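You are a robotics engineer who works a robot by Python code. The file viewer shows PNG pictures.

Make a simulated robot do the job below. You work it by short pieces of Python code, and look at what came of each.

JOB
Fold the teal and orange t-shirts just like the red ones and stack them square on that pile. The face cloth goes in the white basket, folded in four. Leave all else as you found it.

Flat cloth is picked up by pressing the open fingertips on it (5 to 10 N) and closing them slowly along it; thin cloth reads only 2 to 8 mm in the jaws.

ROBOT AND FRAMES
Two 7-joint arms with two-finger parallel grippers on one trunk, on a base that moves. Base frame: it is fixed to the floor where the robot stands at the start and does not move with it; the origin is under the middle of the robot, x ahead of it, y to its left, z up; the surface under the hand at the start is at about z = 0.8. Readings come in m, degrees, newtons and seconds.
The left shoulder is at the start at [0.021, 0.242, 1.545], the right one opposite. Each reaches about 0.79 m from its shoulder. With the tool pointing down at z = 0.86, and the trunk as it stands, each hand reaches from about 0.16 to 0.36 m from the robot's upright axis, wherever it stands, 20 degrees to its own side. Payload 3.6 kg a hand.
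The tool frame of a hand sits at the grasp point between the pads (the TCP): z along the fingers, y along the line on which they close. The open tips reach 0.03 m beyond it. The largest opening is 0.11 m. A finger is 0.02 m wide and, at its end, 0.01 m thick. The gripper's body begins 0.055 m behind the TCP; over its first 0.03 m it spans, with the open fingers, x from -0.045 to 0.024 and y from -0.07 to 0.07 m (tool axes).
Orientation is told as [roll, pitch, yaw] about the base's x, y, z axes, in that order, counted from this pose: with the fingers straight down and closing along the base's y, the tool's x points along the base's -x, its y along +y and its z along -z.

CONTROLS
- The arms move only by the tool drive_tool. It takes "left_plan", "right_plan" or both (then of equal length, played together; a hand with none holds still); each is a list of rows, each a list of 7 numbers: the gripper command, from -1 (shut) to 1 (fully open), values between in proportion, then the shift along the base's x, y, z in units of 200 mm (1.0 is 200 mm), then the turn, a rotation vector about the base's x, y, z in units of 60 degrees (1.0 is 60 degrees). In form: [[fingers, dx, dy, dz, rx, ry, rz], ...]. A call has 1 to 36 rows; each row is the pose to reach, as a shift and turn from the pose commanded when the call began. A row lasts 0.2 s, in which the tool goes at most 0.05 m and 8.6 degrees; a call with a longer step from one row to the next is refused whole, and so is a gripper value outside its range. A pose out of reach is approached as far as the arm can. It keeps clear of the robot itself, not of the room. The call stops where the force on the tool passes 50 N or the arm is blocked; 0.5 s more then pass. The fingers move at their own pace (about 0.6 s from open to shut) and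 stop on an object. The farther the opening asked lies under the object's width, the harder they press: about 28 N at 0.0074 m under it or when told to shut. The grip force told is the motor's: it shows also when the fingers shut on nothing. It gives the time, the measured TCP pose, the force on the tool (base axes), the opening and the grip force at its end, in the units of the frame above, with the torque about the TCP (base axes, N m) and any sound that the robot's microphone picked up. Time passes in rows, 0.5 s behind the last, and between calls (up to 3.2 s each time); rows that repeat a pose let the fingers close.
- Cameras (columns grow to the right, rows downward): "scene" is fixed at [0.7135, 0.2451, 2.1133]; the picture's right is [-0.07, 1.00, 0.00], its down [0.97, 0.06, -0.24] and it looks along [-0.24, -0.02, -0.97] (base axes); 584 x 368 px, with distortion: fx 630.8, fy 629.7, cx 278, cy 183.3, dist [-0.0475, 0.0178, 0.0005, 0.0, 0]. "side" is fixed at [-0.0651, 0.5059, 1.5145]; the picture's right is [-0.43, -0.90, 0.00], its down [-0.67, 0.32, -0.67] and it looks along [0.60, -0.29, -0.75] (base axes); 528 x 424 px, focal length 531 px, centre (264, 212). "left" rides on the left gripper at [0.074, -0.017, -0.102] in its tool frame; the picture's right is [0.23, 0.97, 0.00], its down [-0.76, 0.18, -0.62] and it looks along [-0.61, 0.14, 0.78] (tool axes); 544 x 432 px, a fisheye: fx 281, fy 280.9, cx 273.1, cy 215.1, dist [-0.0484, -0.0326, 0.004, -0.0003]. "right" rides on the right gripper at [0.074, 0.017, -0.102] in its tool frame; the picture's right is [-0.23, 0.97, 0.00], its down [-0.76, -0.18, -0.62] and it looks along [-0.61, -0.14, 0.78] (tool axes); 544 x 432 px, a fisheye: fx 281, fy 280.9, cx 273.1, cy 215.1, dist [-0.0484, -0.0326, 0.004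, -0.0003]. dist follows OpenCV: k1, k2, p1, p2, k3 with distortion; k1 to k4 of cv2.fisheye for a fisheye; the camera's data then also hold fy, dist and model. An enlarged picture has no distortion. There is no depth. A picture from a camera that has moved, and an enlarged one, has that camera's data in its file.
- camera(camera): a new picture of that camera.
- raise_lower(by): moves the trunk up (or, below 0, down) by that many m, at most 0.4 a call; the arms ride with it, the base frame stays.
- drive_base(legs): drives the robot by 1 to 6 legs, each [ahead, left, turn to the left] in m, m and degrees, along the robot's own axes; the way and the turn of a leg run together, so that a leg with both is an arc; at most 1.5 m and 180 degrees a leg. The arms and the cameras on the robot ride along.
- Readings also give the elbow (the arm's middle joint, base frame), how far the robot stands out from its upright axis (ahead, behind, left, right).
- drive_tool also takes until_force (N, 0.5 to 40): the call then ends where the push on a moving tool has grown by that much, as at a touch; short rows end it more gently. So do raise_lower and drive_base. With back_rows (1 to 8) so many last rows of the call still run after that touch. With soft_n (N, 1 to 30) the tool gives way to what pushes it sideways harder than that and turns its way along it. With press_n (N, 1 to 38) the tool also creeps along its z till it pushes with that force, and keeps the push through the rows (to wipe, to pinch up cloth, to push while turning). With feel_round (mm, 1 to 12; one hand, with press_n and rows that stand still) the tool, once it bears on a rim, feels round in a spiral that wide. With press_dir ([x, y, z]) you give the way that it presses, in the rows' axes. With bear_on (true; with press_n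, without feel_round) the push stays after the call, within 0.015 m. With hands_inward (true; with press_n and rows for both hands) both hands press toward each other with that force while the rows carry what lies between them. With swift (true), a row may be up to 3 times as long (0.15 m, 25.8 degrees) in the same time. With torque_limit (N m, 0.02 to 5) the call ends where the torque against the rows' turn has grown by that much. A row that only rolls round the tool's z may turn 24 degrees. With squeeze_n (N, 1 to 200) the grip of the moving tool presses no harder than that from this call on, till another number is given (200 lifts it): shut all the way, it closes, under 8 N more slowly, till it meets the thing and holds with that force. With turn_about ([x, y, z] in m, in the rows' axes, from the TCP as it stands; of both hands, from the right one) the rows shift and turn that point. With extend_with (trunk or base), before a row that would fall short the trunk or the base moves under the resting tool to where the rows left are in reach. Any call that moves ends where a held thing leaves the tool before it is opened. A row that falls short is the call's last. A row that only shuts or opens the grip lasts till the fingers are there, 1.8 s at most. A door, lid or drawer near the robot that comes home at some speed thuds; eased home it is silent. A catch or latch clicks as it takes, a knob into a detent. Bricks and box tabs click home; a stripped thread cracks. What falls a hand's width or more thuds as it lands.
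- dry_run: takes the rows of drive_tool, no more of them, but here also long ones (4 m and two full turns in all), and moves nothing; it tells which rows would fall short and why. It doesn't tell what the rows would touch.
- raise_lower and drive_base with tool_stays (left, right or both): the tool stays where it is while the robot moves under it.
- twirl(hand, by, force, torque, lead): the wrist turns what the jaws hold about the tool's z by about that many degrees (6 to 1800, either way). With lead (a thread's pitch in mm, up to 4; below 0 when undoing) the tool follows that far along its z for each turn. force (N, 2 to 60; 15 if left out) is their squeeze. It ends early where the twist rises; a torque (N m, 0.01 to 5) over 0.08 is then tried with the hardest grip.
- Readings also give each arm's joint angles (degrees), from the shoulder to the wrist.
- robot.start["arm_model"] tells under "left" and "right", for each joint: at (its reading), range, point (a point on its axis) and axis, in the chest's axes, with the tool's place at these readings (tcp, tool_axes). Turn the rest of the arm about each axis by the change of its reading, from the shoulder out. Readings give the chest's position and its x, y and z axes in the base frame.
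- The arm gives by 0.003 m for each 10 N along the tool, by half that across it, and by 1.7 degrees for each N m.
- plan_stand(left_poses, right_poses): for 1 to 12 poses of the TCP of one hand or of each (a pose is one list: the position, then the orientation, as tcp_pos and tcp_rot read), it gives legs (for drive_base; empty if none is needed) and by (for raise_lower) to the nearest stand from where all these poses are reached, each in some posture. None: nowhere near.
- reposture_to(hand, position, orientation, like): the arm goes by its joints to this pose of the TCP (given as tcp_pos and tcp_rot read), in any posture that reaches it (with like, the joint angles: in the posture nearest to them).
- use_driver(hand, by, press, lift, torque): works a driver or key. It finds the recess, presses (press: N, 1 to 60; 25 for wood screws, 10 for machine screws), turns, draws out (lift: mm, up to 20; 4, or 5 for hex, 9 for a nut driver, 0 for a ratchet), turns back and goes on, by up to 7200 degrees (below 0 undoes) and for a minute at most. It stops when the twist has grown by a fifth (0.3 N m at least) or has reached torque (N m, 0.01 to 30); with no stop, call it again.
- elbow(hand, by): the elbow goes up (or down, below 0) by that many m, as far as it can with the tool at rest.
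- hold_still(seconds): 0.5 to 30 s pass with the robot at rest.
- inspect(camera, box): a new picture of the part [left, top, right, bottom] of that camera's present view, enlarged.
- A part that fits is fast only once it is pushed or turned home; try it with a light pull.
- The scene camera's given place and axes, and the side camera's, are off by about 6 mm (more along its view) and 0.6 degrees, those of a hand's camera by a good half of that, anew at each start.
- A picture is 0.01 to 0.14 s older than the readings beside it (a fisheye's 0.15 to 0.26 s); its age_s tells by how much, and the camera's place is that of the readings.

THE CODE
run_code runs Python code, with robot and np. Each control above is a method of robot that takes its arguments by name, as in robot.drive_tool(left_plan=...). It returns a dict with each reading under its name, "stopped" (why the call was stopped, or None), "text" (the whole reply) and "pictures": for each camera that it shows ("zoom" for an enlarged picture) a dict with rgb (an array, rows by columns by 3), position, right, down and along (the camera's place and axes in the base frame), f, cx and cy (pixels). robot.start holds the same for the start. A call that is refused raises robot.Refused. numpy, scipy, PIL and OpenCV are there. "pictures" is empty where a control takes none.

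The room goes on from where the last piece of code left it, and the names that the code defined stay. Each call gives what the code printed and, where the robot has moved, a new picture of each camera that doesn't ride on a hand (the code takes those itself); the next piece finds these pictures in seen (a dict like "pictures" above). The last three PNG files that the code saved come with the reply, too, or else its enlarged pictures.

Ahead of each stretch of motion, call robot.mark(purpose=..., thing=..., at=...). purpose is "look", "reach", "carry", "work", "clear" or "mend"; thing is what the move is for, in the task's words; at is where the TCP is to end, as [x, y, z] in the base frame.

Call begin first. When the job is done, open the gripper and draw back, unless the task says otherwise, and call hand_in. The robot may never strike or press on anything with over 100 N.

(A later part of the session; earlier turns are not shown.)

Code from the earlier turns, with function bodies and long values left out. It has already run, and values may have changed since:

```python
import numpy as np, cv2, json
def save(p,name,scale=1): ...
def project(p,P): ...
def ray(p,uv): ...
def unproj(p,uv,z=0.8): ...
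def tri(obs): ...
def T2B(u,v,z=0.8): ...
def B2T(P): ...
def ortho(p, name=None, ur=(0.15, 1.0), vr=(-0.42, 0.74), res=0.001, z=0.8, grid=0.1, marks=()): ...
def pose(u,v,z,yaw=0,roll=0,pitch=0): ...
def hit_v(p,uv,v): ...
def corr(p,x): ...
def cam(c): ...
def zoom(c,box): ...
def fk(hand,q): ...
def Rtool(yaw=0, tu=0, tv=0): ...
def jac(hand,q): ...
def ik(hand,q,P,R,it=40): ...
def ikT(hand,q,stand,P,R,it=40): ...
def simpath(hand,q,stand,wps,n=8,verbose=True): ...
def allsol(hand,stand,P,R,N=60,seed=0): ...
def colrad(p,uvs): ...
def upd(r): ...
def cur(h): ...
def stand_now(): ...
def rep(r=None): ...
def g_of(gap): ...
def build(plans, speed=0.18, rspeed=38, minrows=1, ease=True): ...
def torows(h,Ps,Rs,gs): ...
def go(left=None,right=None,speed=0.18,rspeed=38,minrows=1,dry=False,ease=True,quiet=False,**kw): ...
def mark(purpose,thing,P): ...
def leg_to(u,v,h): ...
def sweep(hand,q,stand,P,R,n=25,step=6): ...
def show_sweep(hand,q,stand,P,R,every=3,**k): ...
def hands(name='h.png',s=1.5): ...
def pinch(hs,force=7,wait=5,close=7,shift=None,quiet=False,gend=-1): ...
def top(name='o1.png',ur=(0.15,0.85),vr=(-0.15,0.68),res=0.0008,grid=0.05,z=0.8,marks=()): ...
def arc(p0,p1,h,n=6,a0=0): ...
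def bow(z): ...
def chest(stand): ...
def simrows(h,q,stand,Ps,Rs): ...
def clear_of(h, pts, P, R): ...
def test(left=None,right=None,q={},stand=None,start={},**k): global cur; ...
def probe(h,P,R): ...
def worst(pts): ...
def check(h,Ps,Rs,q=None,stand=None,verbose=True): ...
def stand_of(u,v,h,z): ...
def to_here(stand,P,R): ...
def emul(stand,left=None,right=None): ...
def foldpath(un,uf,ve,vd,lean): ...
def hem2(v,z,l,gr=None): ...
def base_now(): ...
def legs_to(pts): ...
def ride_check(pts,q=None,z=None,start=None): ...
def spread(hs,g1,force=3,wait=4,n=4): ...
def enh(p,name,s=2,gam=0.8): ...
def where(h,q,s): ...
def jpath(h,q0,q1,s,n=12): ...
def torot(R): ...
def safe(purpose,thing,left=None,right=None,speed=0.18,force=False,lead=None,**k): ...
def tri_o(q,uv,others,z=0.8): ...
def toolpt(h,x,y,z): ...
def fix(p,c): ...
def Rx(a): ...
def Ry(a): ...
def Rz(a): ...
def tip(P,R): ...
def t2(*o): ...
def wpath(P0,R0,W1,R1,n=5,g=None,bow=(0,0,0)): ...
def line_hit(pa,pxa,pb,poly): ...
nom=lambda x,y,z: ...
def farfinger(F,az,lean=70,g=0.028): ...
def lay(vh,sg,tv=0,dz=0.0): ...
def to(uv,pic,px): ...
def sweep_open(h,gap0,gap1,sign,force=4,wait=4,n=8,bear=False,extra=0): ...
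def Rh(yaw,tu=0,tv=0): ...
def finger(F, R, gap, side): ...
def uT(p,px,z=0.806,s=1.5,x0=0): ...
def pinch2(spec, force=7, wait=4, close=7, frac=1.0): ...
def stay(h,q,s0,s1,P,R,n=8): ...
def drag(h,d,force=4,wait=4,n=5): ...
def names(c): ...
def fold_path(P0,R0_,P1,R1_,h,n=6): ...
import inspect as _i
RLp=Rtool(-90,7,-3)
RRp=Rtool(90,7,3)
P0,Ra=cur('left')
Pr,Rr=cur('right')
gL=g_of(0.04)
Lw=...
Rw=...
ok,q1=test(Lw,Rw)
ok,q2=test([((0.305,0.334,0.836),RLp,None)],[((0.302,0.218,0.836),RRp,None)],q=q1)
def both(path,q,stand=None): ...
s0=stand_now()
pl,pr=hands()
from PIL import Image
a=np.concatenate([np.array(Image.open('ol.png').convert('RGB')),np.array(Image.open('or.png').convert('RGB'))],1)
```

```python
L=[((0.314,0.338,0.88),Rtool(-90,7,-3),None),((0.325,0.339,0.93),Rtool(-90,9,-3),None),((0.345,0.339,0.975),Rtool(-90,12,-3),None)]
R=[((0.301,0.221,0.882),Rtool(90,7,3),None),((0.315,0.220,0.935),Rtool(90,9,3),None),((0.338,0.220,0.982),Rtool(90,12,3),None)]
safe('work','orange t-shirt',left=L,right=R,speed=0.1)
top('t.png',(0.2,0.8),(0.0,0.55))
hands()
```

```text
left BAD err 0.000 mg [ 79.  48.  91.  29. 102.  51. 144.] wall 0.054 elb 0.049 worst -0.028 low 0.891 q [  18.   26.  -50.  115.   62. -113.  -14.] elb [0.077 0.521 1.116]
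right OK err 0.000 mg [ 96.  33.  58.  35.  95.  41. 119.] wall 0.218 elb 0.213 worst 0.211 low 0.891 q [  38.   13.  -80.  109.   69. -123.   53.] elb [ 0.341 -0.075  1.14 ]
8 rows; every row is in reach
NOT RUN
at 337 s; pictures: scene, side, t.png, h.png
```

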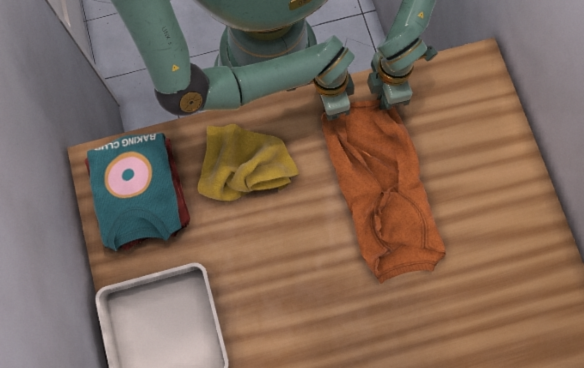

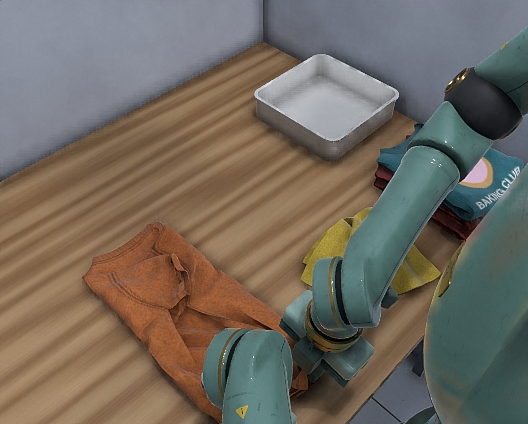

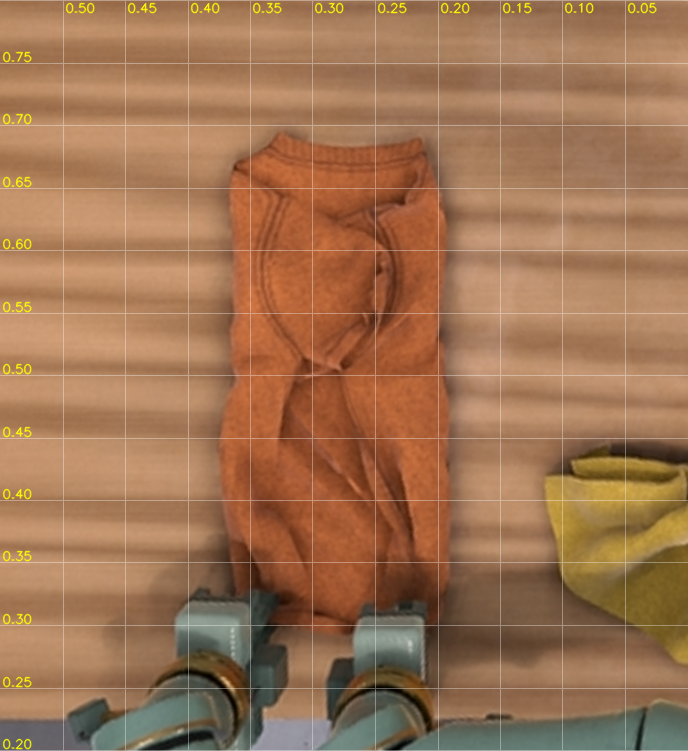

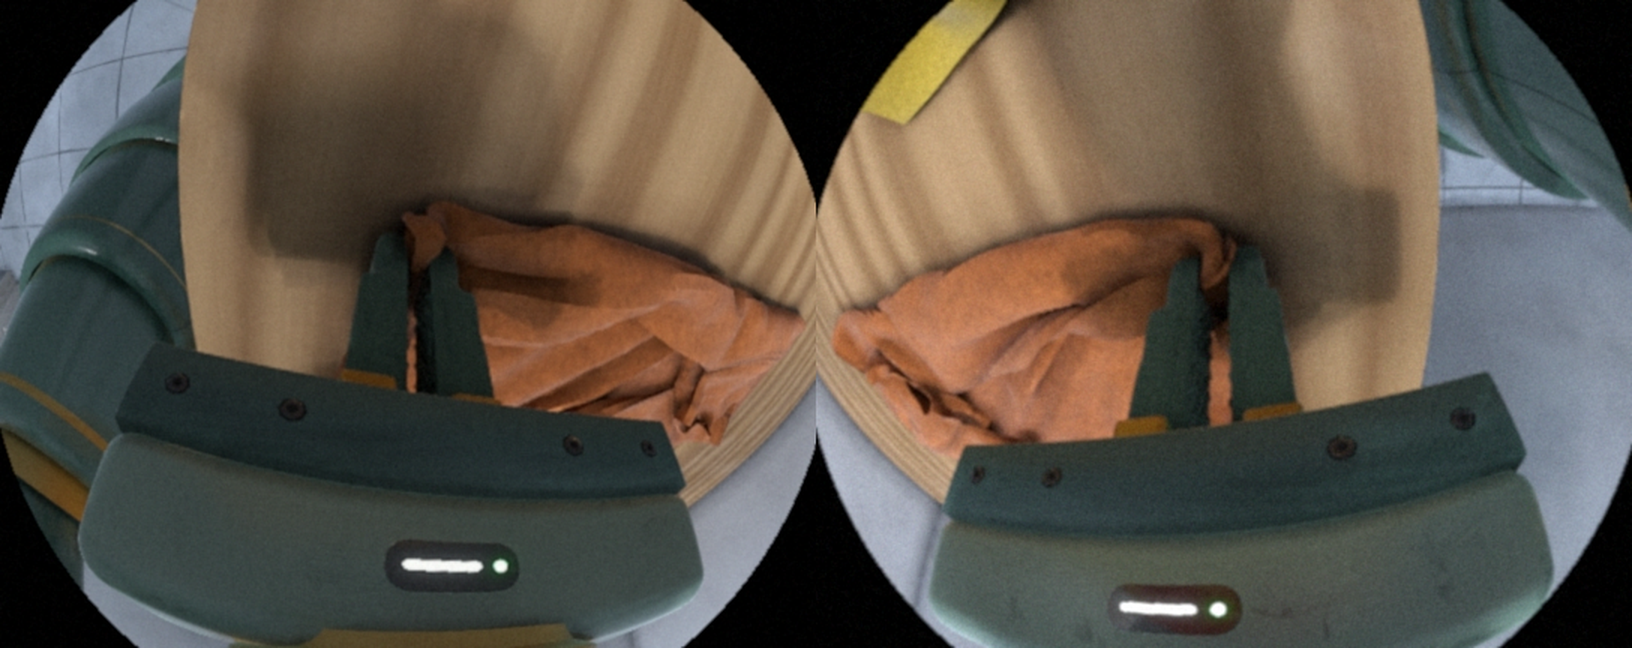

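```python
L=[((0.314,0.338,0.88),Rtool(-90,7,-2),None),((0.326,0.339,0.93),Rtool(-90,8,-1),None),((0.347,0.339,0.975),Rtool(-90,11,0),None)]
R=[((0.301,0.221,0.882),Rtool(90,7,3),None),((0.316,0.220,0.935),Rtool(90,8,4),None),((0.340,0.220,0.982),Rtool(90,11,4),None)]
safe('work','orange t-shirt',left=L,right=R,speed=0.1)
top('t.png',(0.2,0.8),(0.0,0.55))
hands()
```

```text
left OK err 0.000 mg [ 79.  47.  91.  30. 101.  45. 144.] wall 0.062 elb 0.057 worst -0.021 low 0.891 q [  19.   24.  -50.  114.   63. -119.  -11.] elb [0.083 0.512 1.113]
right OK err 0.000 mg [ 96.  33.  58.  35.  95.  43. 121.] wall 0.215 elb 0.210 worst 0.208 low 0.891 q [  38.   14.  -80.  109.   69. -121.   51.] elb [ 0.343 -0.079  1.143]
8 rows; every row is in reach
8 rows
stopped: None t 339.0
left T [0.3473 0.3399 0.9737] z-ax [ 0.19 -0.   -0.98] yaw -90 gap 0.0053 F [0.1 0.5 0. ] elb [0.084 0.515 1.114] q [  19.   25.  -50.  114.   62. -118.  -11.]
right T [0.3428 0.2197 0.9801] z-ax [ 0.19  0.07 -0.98] yaw 90 gap 0.0047 F [-0.2  0.3 -0.1] elb [ 0.341 -0.08   1.141] q [  38.   14.  -79.  108.   68. -121.   50.]
stand [ 0.063  0.142 16.3    1.388]
at 339 s; pictures: scene, side, t.png, h.png
```

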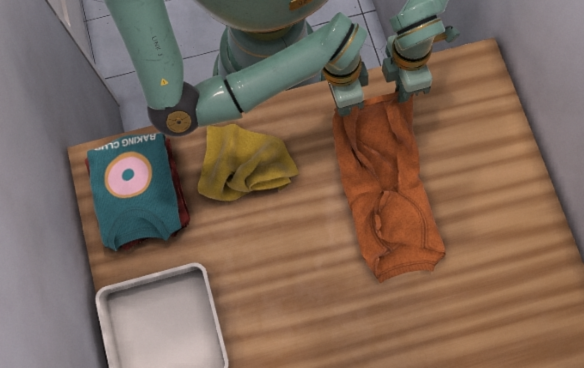

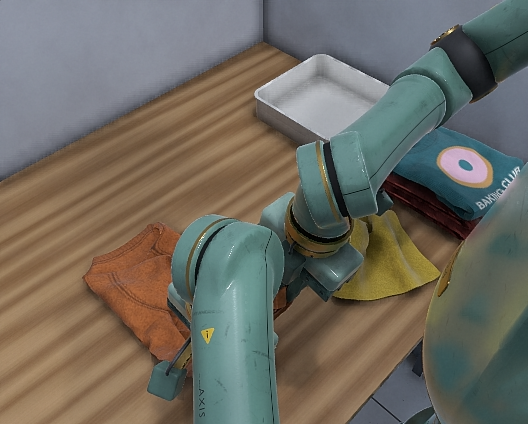

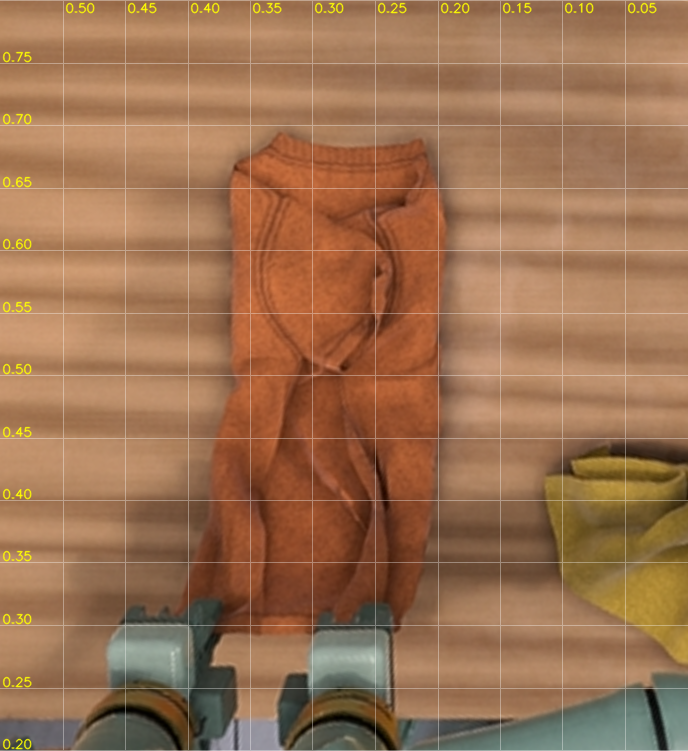

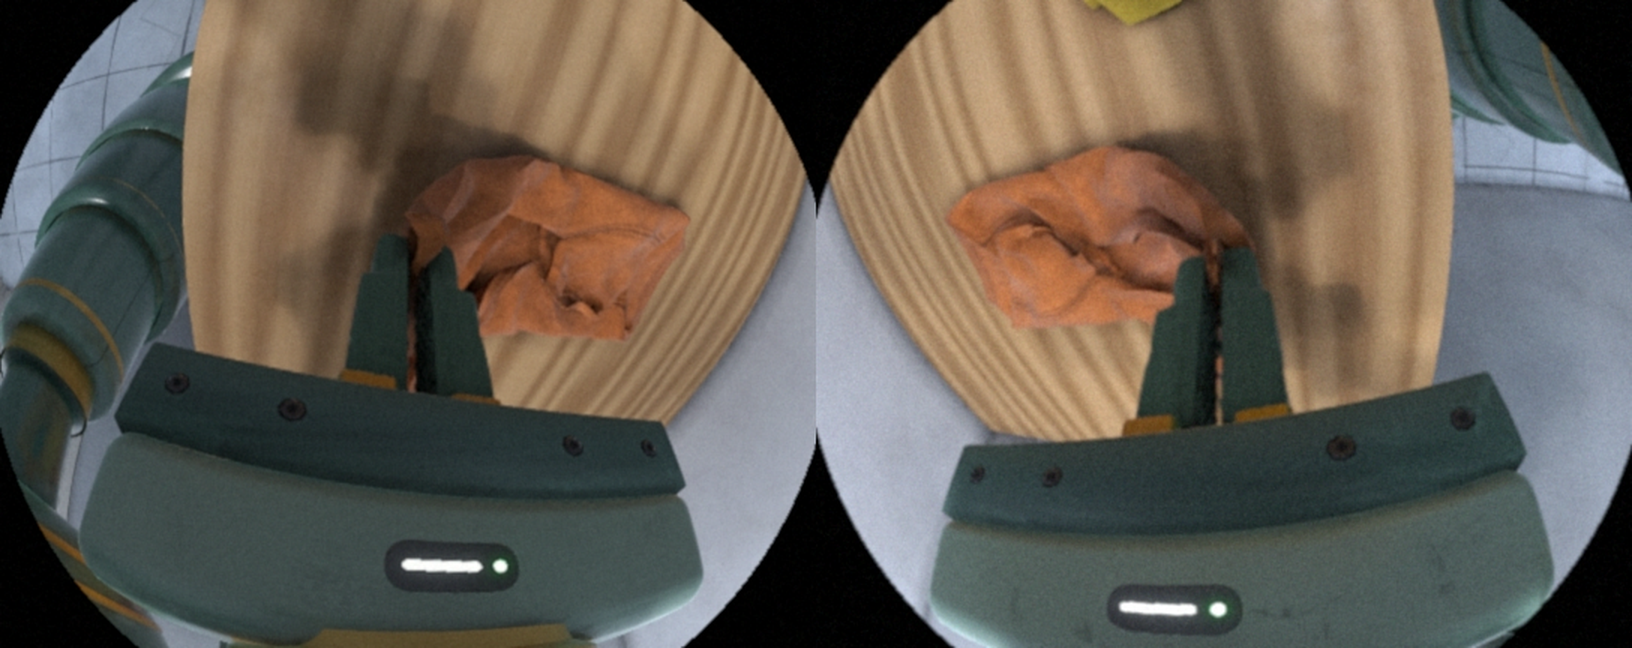

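```python
def pair(path,vl=0.340,vr=0.221):
    L=[((u,vl,z),Rtool(-90,l,0),None) for u,z,l,du,dz in path]; R=[((u+du,vr,z+dz),Rtool(90,l,4),None) for u,z,l,du,dz in path]
    return L,R
L,R=pair([(0.40,0.995,15,-0.006,0.007),(0.465,1.0,19,-0.004,0.008),(0.525,0.982,22,-0.001,0.007)])
ok,q3=test(L,R)
s0=stand_now()
for zt in (1.28,1.255):
    s1=stand_of(*base_now(),zt)
    q4={'left':stay('left',q3['left'],s0,s1,*L[-1][:2]),'right':stay('right',q3['right'],s0,s1,*R[-1][:2])}
    print(' z',zt,{h:(q4[h].round(0),where(h,q4[h],s1)[2][3].round(3)) for h in q4})
    for le in (18,10):
        test(*pair([(0.585,0.935,20,0.003,0.004),(0.635-0.03*np.sin(np.radians(le)),0.868,le,0.005,0),(0.67,0.868,le+10,0.005,0)]),q=q4,stand=s1)
```

```text
left OK err 0.000 mg [ 87.  34.  97.  31. 101.  46. 140.] wall 0.064 elb 0.059 worst -0.019 low 1.007 q [ 38.  11. -50.  80.  50. -93. -32.] elb [0.195 0.469 1.148]
right OK err 0.000 mg [105.  37.  69.  36.  95.  43. 122.] wall 0.214 elb 0.209 worst 0.209 low 1.012 q [  49.   15.  -73.   87.   58. -100.   23.] elb [ 0.387 -0.073  1.184]
 z 1.28 {'left': (array([  43.,   11.,  -44.,   98.,   66., -122.,  -17.]), array([0.225, 0.48 , 1.048])), 'right': (array([  57.,   17.,  -67.,  103.,   78., -126.,   39.]), array([ 0.429, -0.073,  1.101]))}
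left OK err 0.000 mg [108.  13.  95.  22. 100.  47. 114.] wall 0.101 elb 0.096 worst 0.015 low 0.884 q [ 62. -10. -52.  24.  45. -57. -58.] elb [0.31  0.385 1.129]
right OK err 0.000 mg [112.  31.  79.  45.  89.  43. 139.] wall 0.222 elb 0.217 worst 0.209 low 0.882 q [ 58.   8. -68.  55.  49. -76.  -2.] elb [ 0.422 -0.021  1.1  ]
left BAD err 0.015 mg [103.   9.  95.  13. 100.  47. 111.] wall 0.101 elb 0.096 worst 0.015 low 0.896 q [ 66. -14. -52.  15.  52. -62. -61.] elb [0.327 0.351 1.17 ]
right OK err 0.000 mg [109.  28.  81.  45.  89.  43. 139.] wall 0.222 elb 0.217 worst 0.209 low 0.894 q [ 61.   5. -65.  47.  58. -78. -10.] elb [ 0.425 -0.005  1.112]
 z 1.255 {'left': (array([  45.,   10.,  -42.,  101.,   71., -130.,  -12.]), array([0.236, 0.48 , 1.028])), 'right': (array([  61.,   17.,  -66.,  106.,   85., -132.,   44.]), array([ 0.441, -0.07 ,  1.087]))}
left OK err 0.000 mg [110.  17.  97.  37.  96.  40. 122.] wall 0.101 elb 0.096 worst 0.008 low 0.884 q [ 60.  -6. -50.  39.  45. -68. -50.] elb [0.305 0.41  1.088]
right OK err 0.000 mg [111.  33.  82.  42.  83.  37. 135.] wall 0.225 elb 0.220 worst 0.209 low 0.882 q [ 59.  10. -65.  62.  50. -83.   0.] elb [ 0.429 -0.032  1.075]
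left OK err 0.001 mg [ 99.   7.  99.   9.  96.  40. 109.] wall 0.101 elb 0.096 worst 0.008 low 0.896 q [ 71. -16. -48.  11.  52. -64. -63.] elb [0.333 0.363 1.146]
right OK err 0.000 mg [109.  31.  83.  42.  83.  37. 135.] wall 0.225 elb 0.220 worst 0.209 low 0.894 q [ 61.   8. -62.  55.  59. -85.  -6.] elb [ 0.433 -0.018  1.085]
at 339 s; pictures: none, as the robot has not moved
```

```python
r=safe('work','orange t-shirt',left=L,right=R,speed=0.13)
if r is not None and not r['stopped']:
    r=upd(robot.raise_lower(by=-0.128,tool_stays='both')); rep(r)
top('t.png',(0.2,0.8),(0.0,0.55))
hands()
```

```text
left OK err 0.000 mg [ 87.  34.  96.  31. 101.  46. 140.] wall 0.063 elb 0.058 worst -0.020 low 1.007 q [ 38.  11. -51.  80.  50. -93. -32.] elb [0.195 0.469 1.148]
right OK err 0.000 mg [105.  37.  69.  36.  95.  43. 122.] wall 0.214 elb 0.209 worst 0.209 low 1.012 q [  49.   15.  -73.   87.   58. -100.   23.] elb [ 0.387 -0.073  1.184]
8 rows; every row is in reach
8 rows
stopped: None t 341.3
left T [0.5255 0.3398 0.9813] z-ax [ 0.37  0.01 -0.93] yaw -90 gap 0.0052 F [-0.2  0.4  0.1] elb [0.197 0.47  1.15 ] q [ 38.  11. -51.  80.  51. -93. -31.]
right T [0.5241 0.2207 0.9888] z-ax [ 0.38  0.07 -0.92] yaw 89 gap 0.0046 F [-0.   0.5 -0.3] elb [ 0.387 -0.074  1.184] q [  49.   15.  -73.   87.   58. -100.   23.]
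stand [ 0.063  0.142 16.3    1.388]
stopped: None t 344.0
left T [0.5257 0.3399 0.9818] z-ax [ 0.37  0.01 -0.93] yaw -90 gap 0.0052 F [-0.3  0.6  0.1] elb [0.234 0.478 1.034] q [  45.   10.  -43.   99.   70. -128.  -13.]
right T [0.5238 0.2202 0.9893] z-ax [ 0.38  0.07 -0.92] yaw 89 gap 0.0046 F [-0.1  0.5 -0.3] elb [ 0.439 -0.073  1.097] q [  61.   18.  -68.  105.   84. -128.   43.]
stand [ 0.084  0.148 16.3    1.26 ]
at 344 s; pictures: scene, side, t.png, h.png
```

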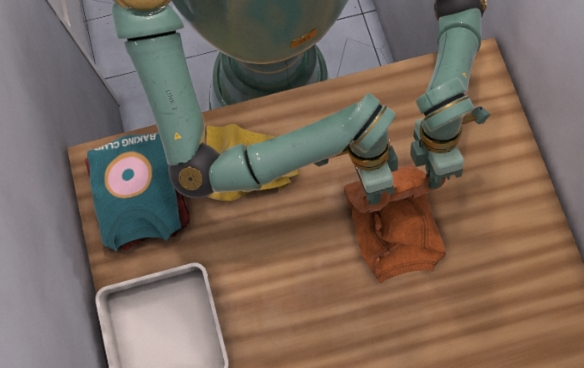

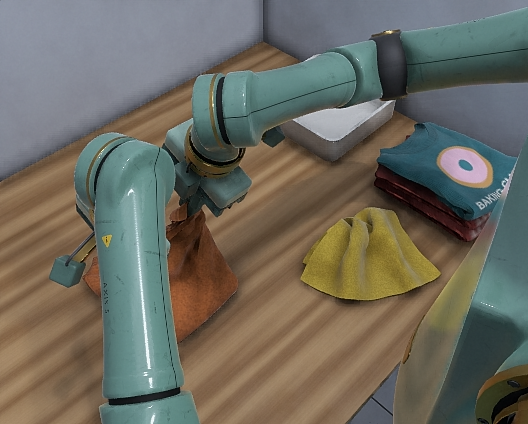

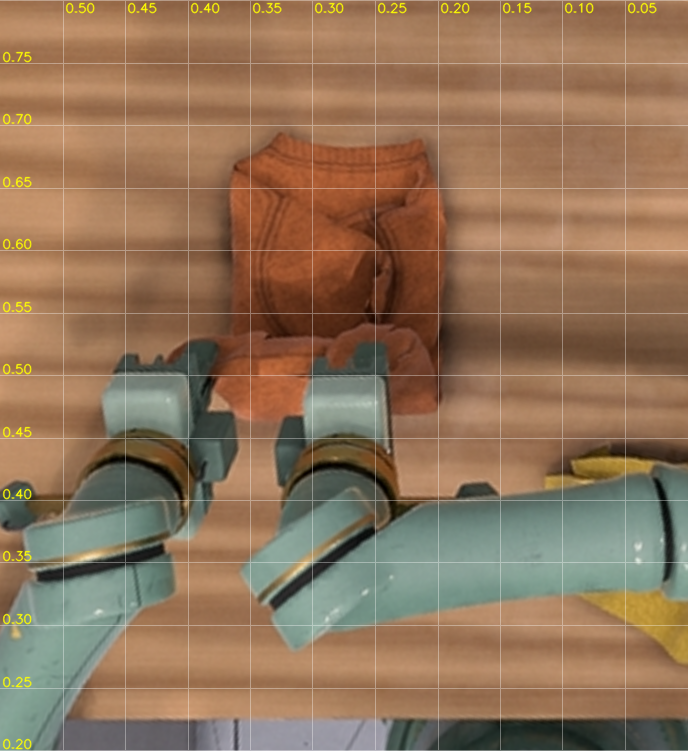

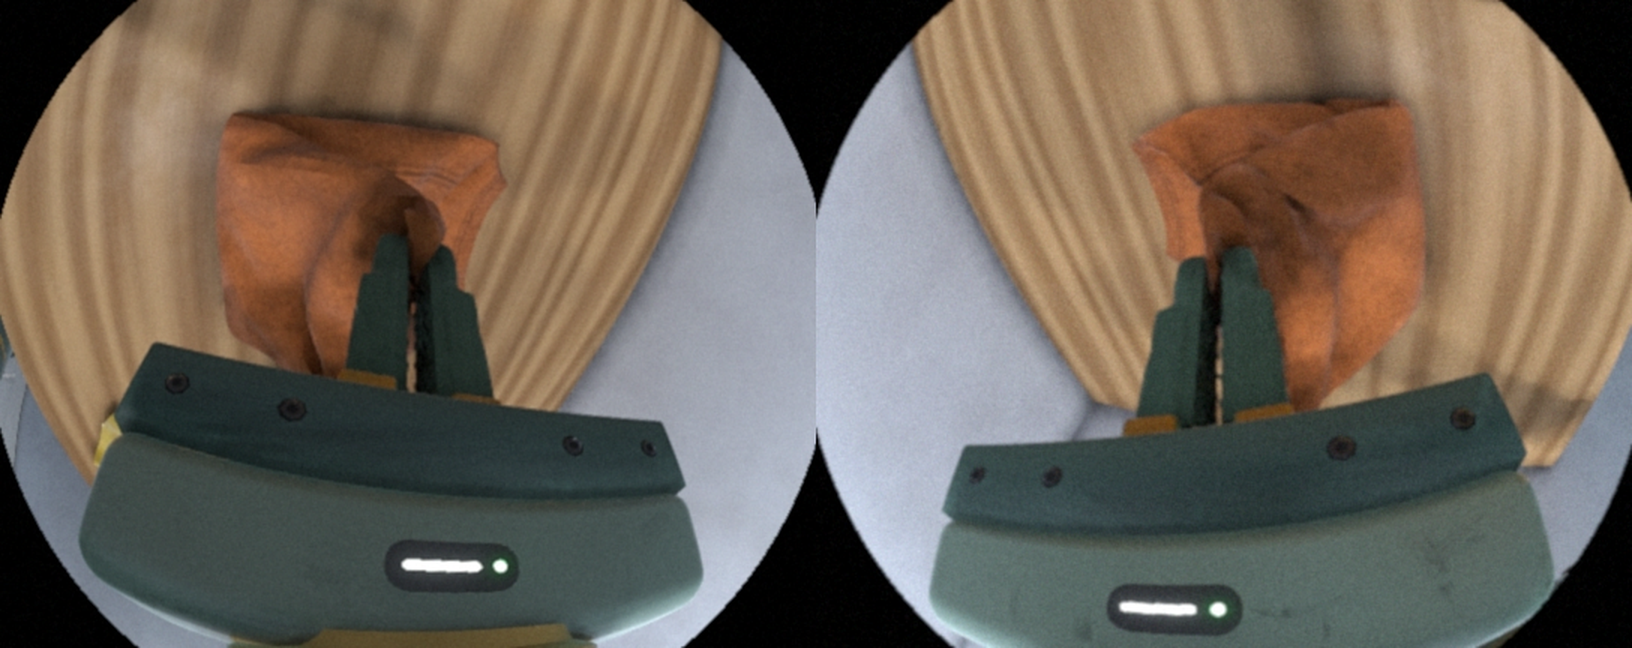

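```python
L,R=pair([(0.575,0.948,20,0.002,0.005),(0.607,0.905,16,0.003,0.003),(0.622,0.872,12,0.004,0)])
safe('work','orange t-shirt',left=L,right=R,speed=0.1)
top('t.png',(0.35,0.8),(0.1,0.5),res=0.0006)
pl,pr=hands()
a=zoom('left',[130,60,410,260]); b=zoom('right',[130,60,410,260]); save(np.concatenate([a['rgb'],b['rgb']],1),'z.png',1.4)
```

```text
left OK err 0.000 mg [109.  17. 100.  38.  96.  39. 126.] wall 0.101 elb 0.096 worst 0.008 low 0.911 q [ 61.  -6. -47.  40.  57. -90. -46.] elb [0.304 0.407 1.098]
right OK err 0.000 mg [109.  33.  80.  42.  82.  38. 133.] wall 0.222 elb 0.217 worst 0.209 low 0.909 q [ 59.  10. -63.  63.  70. -95.   0.] elb [ 0.427 -0.032  1.084]
8 rows; every row is in reach
8 rows
stopped: None t 346.1
left T [0.6214 0.3393 0.8717] z-ax [ 0.21  0.   -0.98] yaw -90 gap 0.0053 F [0.1 0.8 0.8] elb [0.302 0.409 1.095] q [ 60.  -6. -47.  41.  57. -90. -45.]
right T [0.6255 0.2214 0.8719] z-ax [ 0.22  0.07 -0.97] yaw 89 gap 0.0047 F [-0.2  0.3  0.5] elb [ 0.427 -0.035  1.084] q [ 59.  10. -64.  63.  69. -94.   1.]
stand [ 0.085  0.148 16.3    1.26 ]
at 346 s; pictures: scene, side, t.png, h.png, z.png
```

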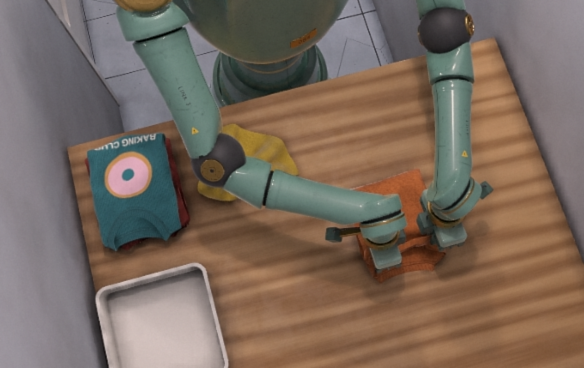

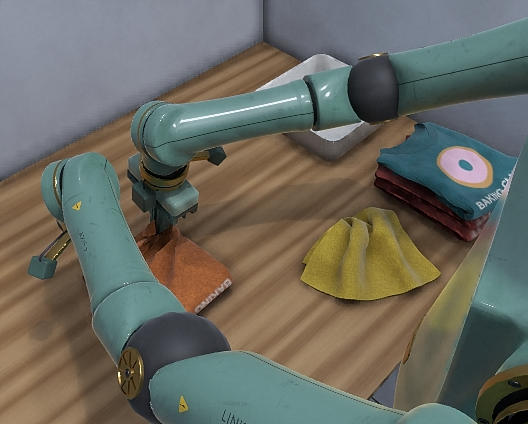

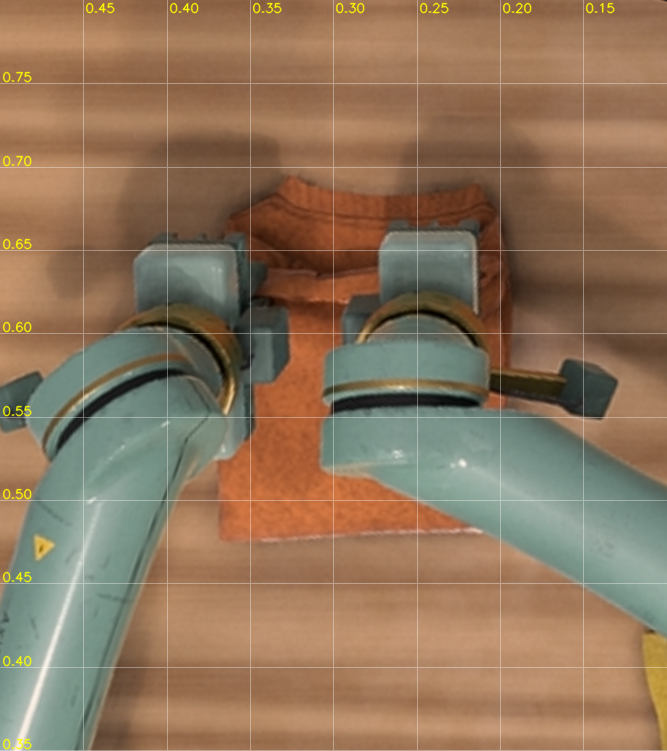

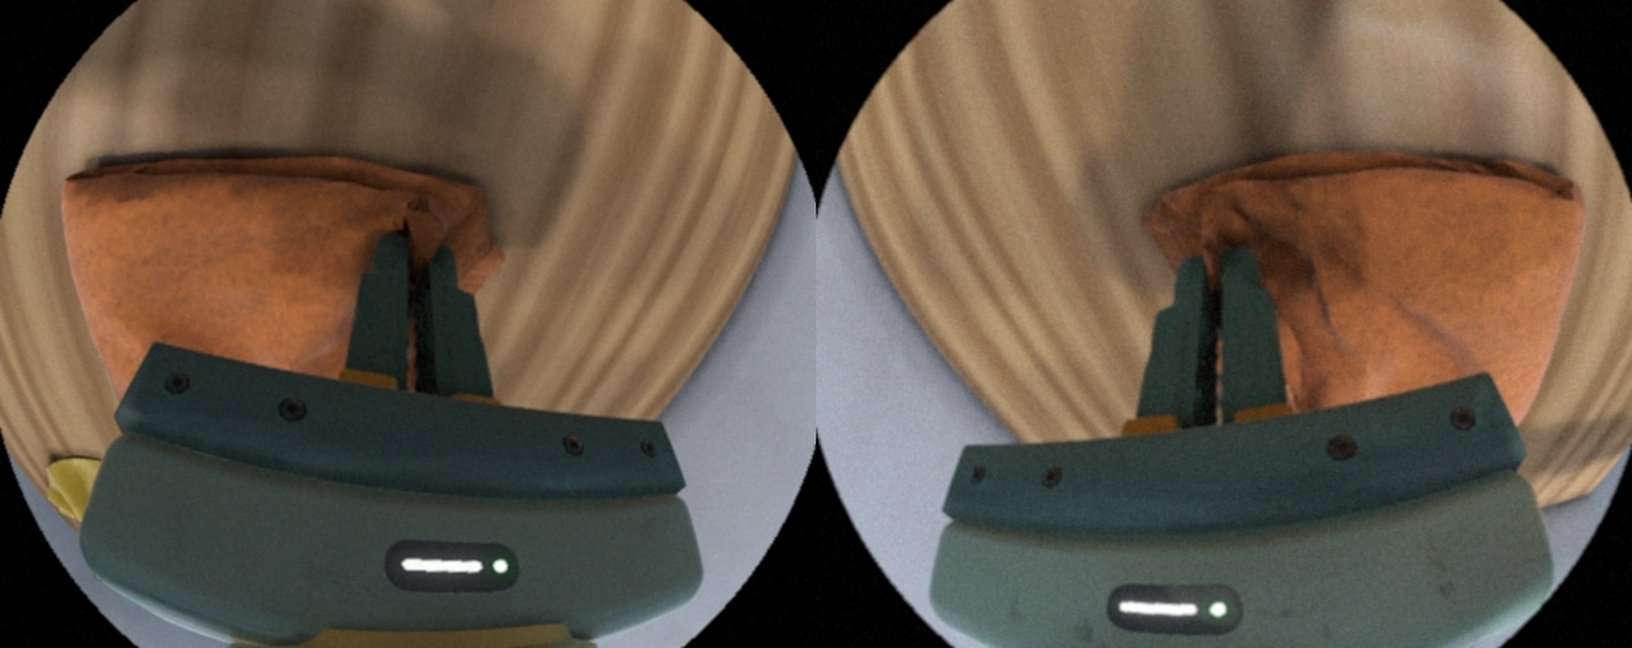

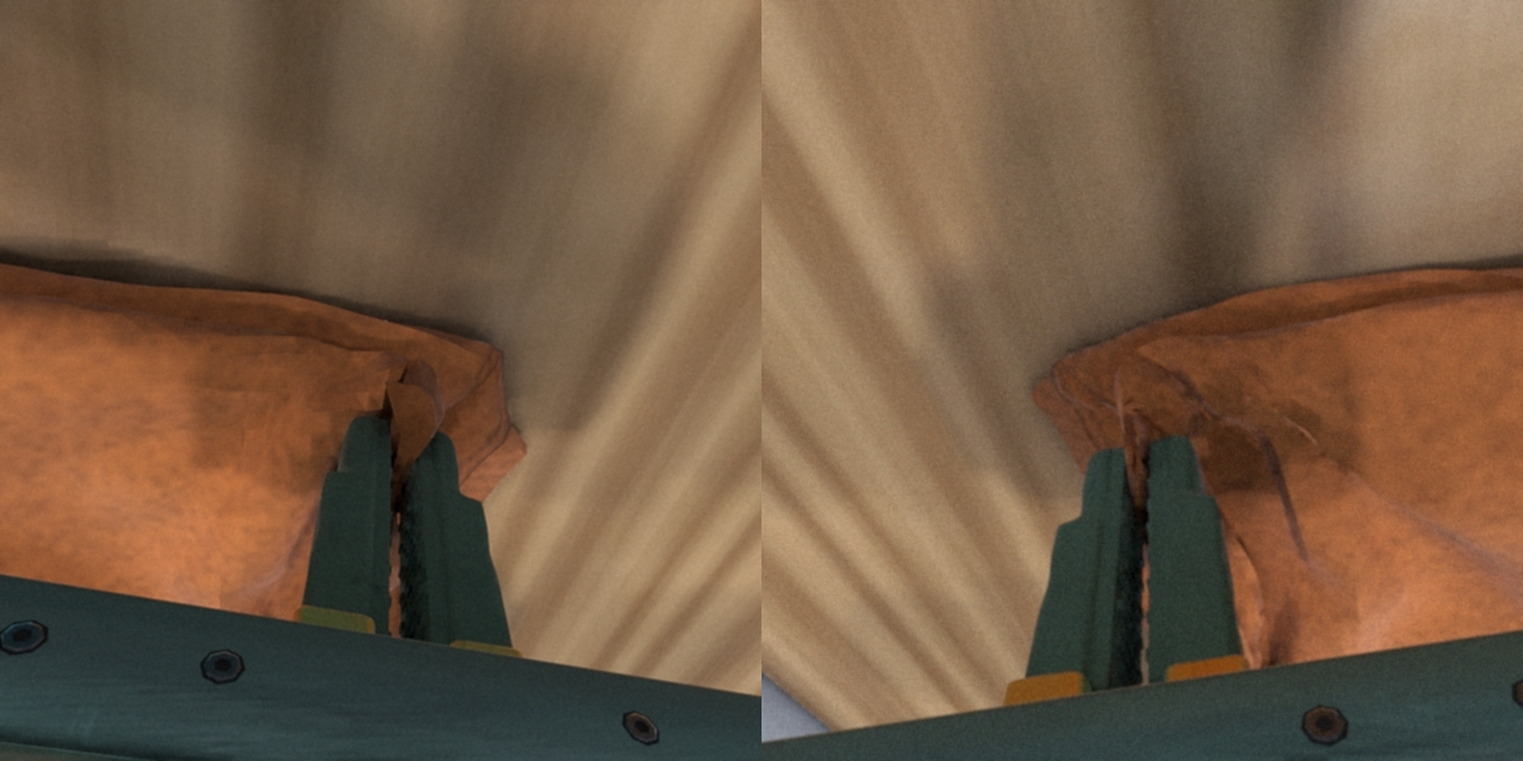

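```python
Pl,Rl=cur('left');Pr,Rr=cur('right')
L=[(Pl+[0.006,0,-0.002],None,g_of(0.02)),(Pl+[0.02,0,-0.002],Rtool(-90,15,0),g_of(0.05))]
R=[(Pr+[0.003,0,-0.002],None,g_of(0.02)),(Pr+[0.017,0,-0.002],Rtool(90,15,4),g_of(0.05))]
safe('clear','orange t-shirt',left=L,right=R,speed=0.035)
top('t.png',(0.45,0.8),(0.1,0.5),res=0.0005)
a=zoom('left',[130,60,410,260]); b=zoom('right',[130,60,410,260]); save(np.concatenate([a['rgb'],b['rgb']],1),'z.png',1.4)
save(zoom('side',[100,190,250,320]),'s.png',1.2)
```

```text
left OK err 0.000 mg [106.  14.  99.  28. 108.  77. 120.] wall 0.174 elb 0.169 worst 0.145 low 0.905 q [ 64.  -9. -48.  30.  54. -80. -52.] elb [0.315 0.392 1.116]
right OK err 0.000 mg [110.  32.  83.  57.  95.  71. 170.] wall 0.263 elb 0.258 worst 0.251 low 0.903 q [ 60.   9. -64.  59.  66. -90.  -2.] elb [ 0.429 -0.027  1.088]
3 rows; every row is in reach
3 rows
stopped: None t 347.5
left T [0.6419 0.3401 0.8699] z-ax [ 0.25 -0.01 -0.97] yaw -90 gap 0.0503 F [-0.   1.1  0.5] elb [0.315 0.391 1.117] q [ 64.  -9. -48.  29.  55. -80. -52.]
right T [0.6428 0.2215 0.8696] z-ax [ 0.25  0.07 -0.97] yaw 89 gap 0.0498 F [-0.2  0.2  0.1] elb [ 0.428 -0.026  1.088] q [ 60.   9. -64.  59.  67. -91.  -2.]
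stand [ 0.085  0.148 16.3    1.26 ]
at 348 s; pictures: scene, side, t.png, z.png, s.png
```

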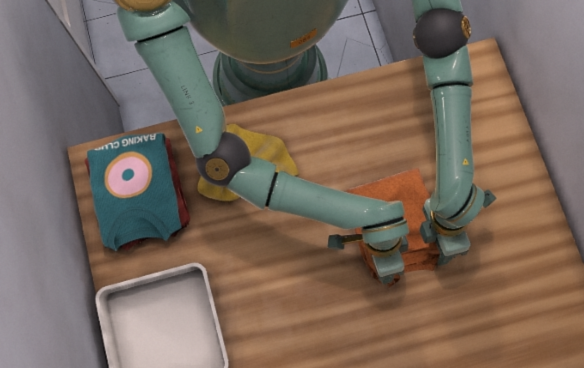

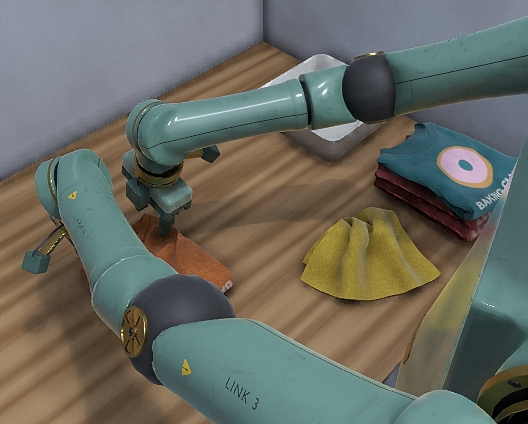

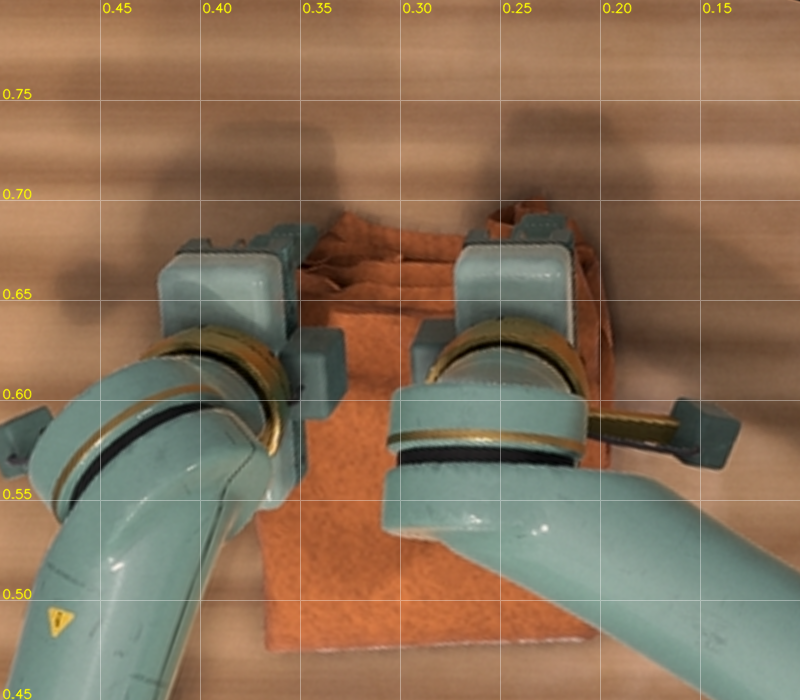

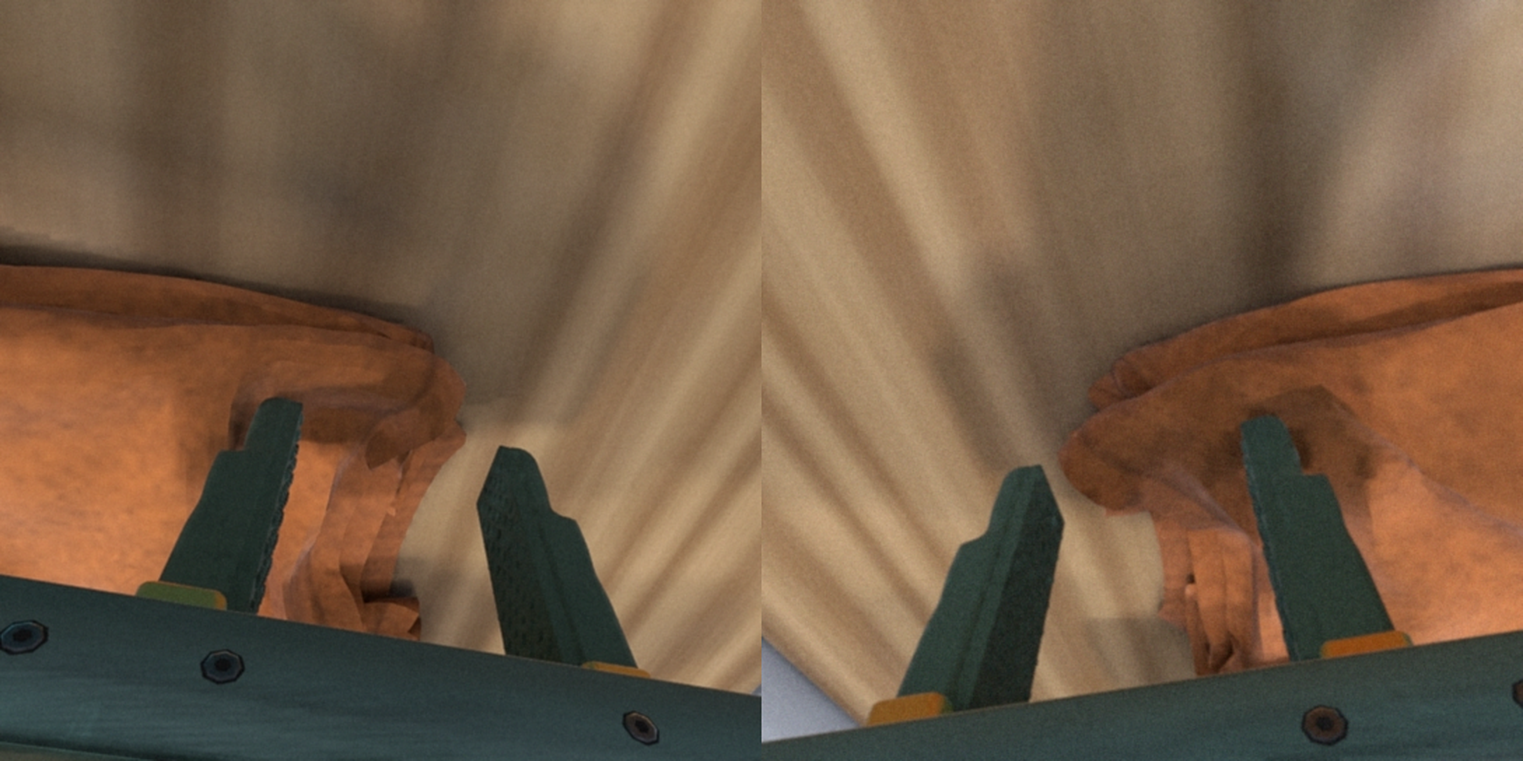

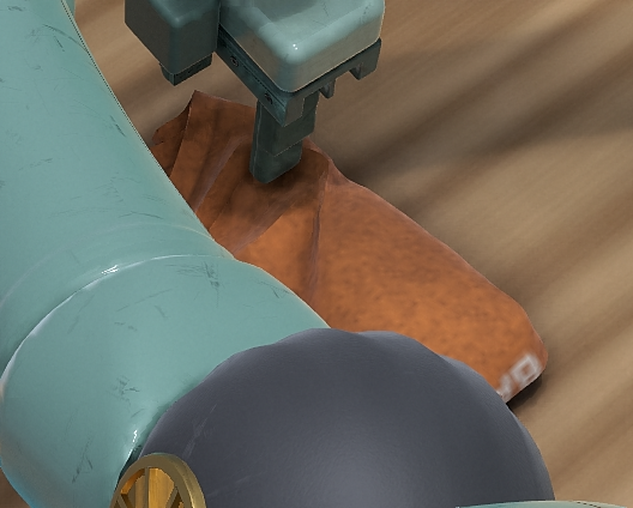

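```python
Pl,Rl=cur('left');Pr,Rr=cur('right')
Rp=Rtool(90,12,0)
Lw=[(Pl+[-0.002,0,0.025],None,None),((0.625,0.37,0.925),Rtool(-88,18,2),None),((0.60,0.42,0.935),Rtool(-80,22,3),None),((0.59,0.44,0.935),Rtool(-75,24,3),None)]
Rw=[(Pr+[-0.002,0,0.025],None,None),((0.60,0.225,0.92),Rtool(90,15,3),None),((0.52,0.262,0.915),Rtool(90,13,1),None),((0.485,0.287,0.885),Rp,None)]
ok,q1=test(Lw,Rw)
ok,q2=test(None,[((0.505,0.287,0.84),Rp,None)],q=q1); q2['left']=q1['left']
ok,q3=test(None,[((0.51,0.287,0.89),Rp,None),((0.53,0.287,0.96),Rtool(90,14,0),None)],q=q2); q3['left']=q1['left']
b=base_now(); s1=stand_of(*b,1.42)
for h in q3: print(h,where(h,q3[h],s1)[0].round(3),where(h,q3[h],s1)[2][3].round(3))
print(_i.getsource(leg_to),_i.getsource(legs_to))
for pts in ([(0.04,0.283,-27)],[(0.045,0.25,-15)]):
    ride_check(pts,q=q3,z=1.42)
    s2=stand_of(*pts[-1],1.42)
    for h in q3:
        P,R,pp=where(h,q3[h],s2);print(pts,h,P.round(3),R[:,2].round(2),R[:,0].round(2),pp[3].round(3))
    lay=[((0.50,-0.12,1.125),Rtool(-20,12,-8),None),((0.495,-0.218,1.11),Rtool(-90,12,0),None)]
    ok,q4=test(None,lay,q=q3,stand=s2)
    lay2=[((0.47,-0.218,1.055),Rtool(-90,12,0),None),((0.42,-0.218,1.01),Rtool(-90,14,0),None),((0.37,-0.218,0.965),Rtool(-90,18,0),None),((0.327,-0.218,0.927),Rtool(-90,22,0),None),((0.30,-0.218,0.912),Rtool(-90,25,0),None),((0.25,-0.218,0.912),Rtool(-90,25,0),None)]
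    test(None,lay2,q=q4,stand=s2)
```

```text
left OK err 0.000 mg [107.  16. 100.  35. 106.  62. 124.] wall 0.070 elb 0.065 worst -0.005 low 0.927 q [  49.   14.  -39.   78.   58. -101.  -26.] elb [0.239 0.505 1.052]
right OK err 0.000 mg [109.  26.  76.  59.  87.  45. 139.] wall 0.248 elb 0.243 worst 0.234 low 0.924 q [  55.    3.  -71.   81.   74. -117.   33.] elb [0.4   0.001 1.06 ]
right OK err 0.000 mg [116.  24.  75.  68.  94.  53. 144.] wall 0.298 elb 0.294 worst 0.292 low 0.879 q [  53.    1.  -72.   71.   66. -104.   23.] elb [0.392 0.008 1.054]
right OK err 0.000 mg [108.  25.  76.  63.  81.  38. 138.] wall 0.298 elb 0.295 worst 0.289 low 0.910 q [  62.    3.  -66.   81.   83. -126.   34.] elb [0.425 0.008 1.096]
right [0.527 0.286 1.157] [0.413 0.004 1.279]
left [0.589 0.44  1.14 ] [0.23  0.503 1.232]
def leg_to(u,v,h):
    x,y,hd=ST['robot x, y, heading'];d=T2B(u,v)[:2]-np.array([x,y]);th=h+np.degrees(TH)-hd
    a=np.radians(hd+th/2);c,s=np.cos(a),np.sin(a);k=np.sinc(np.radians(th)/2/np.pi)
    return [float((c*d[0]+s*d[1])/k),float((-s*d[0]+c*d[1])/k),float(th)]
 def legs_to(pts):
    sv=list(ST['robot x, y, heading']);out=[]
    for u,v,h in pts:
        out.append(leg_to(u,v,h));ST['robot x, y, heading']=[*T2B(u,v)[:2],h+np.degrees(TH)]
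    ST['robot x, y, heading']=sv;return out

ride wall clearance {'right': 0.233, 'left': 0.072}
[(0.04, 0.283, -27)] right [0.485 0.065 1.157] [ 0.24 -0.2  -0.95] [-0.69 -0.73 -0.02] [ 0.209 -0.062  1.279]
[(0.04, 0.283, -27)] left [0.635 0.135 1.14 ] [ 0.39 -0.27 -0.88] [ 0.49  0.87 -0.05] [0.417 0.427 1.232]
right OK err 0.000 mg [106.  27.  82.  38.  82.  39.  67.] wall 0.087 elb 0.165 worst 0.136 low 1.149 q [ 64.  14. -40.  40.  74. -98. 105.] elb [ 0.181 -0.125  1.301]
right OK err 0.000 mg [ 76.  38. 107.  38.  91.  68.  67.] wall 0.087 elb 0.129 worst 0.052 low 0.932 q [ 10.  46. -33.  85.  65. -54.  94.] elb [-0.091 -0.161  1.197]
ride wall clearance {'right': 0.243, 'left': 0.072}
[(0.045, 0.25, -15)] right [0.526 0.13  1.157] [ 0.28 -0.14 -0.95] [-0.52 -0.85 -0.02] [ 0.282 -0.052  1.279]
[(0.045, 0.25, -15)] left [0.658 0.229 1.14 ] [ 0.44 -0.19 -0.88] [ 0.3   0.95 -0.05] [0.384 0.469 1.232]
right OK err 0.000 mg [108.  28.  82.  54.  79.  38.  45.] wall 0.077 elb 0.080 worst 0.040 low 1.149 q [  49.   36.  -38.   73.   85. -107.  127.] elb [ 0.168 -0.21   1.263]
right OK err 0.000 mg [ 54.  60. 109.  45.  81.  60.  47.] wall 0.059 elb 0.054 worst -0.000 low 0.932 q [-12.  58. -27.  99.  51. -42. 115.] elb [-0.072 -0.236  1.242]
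at 348 s; pictures: none, as the robot has not moved
```

```python
safe('reach','orange t-shirt',left=Lw,right=Rw,speed=[0.1,0.18,0.2,0.15],lead='right')
top('t.png',(0.4,0.78),(0.1,0.5),res=0.0005,z=0.815,grid=0.02)
pr=cam('right'); ortho(pr,'or.png',ur=(0.42,0.72),vr=(0.15,0.42),res=0.0005,z=0.815,grid=0.02)
save(pr,'r.png',1.7)
```

```text
left OK err 0.000 mg [106.  15. 100.  31. 106.  62. 122.] wall 0.070 elb 0.065 worst -0.005 low 0.916 q [  49.   14.  -39.   78.   58. -101.  -26.] elb [0.239 0.505 1.052]
right OK err 0.000 mg [109.  26.  76.  59.  86.  45. 138.] wall 0.246 elb 0.241 worst 0.232 low 0.914 q [  55.    3.  -71.   81.   74. -117.   33.] elb [0.4   0.001 1.06 ]
7 rows; every row is in reach
7 rows
stopped: None t 349.4
left T [0.5889 0.4394 0.9344] z-ax [ 0.41  0.05 -0.91] yaw -74 gap 0.0503 F [-0.   0.8  0.4] elb [0.238 0.504 1.05 ] q [  48.   14.  -39.   79.   57. -102.  -26.]
right T [0.4843 0.2873 0.8851] z-ax [ 0.21 -0.   -0.98] yaw 90 gap 0.0498 F [-0.   0.5  0.1] elb [0.399 0.002 1.06 ] q [  54.    3.  -71.   81.   74. -117.   33.]
stand [ 0.084  0.148 16.3    1.26 ]
at 349 s; pictures: scene, side, t.png, or.png, r.png
```

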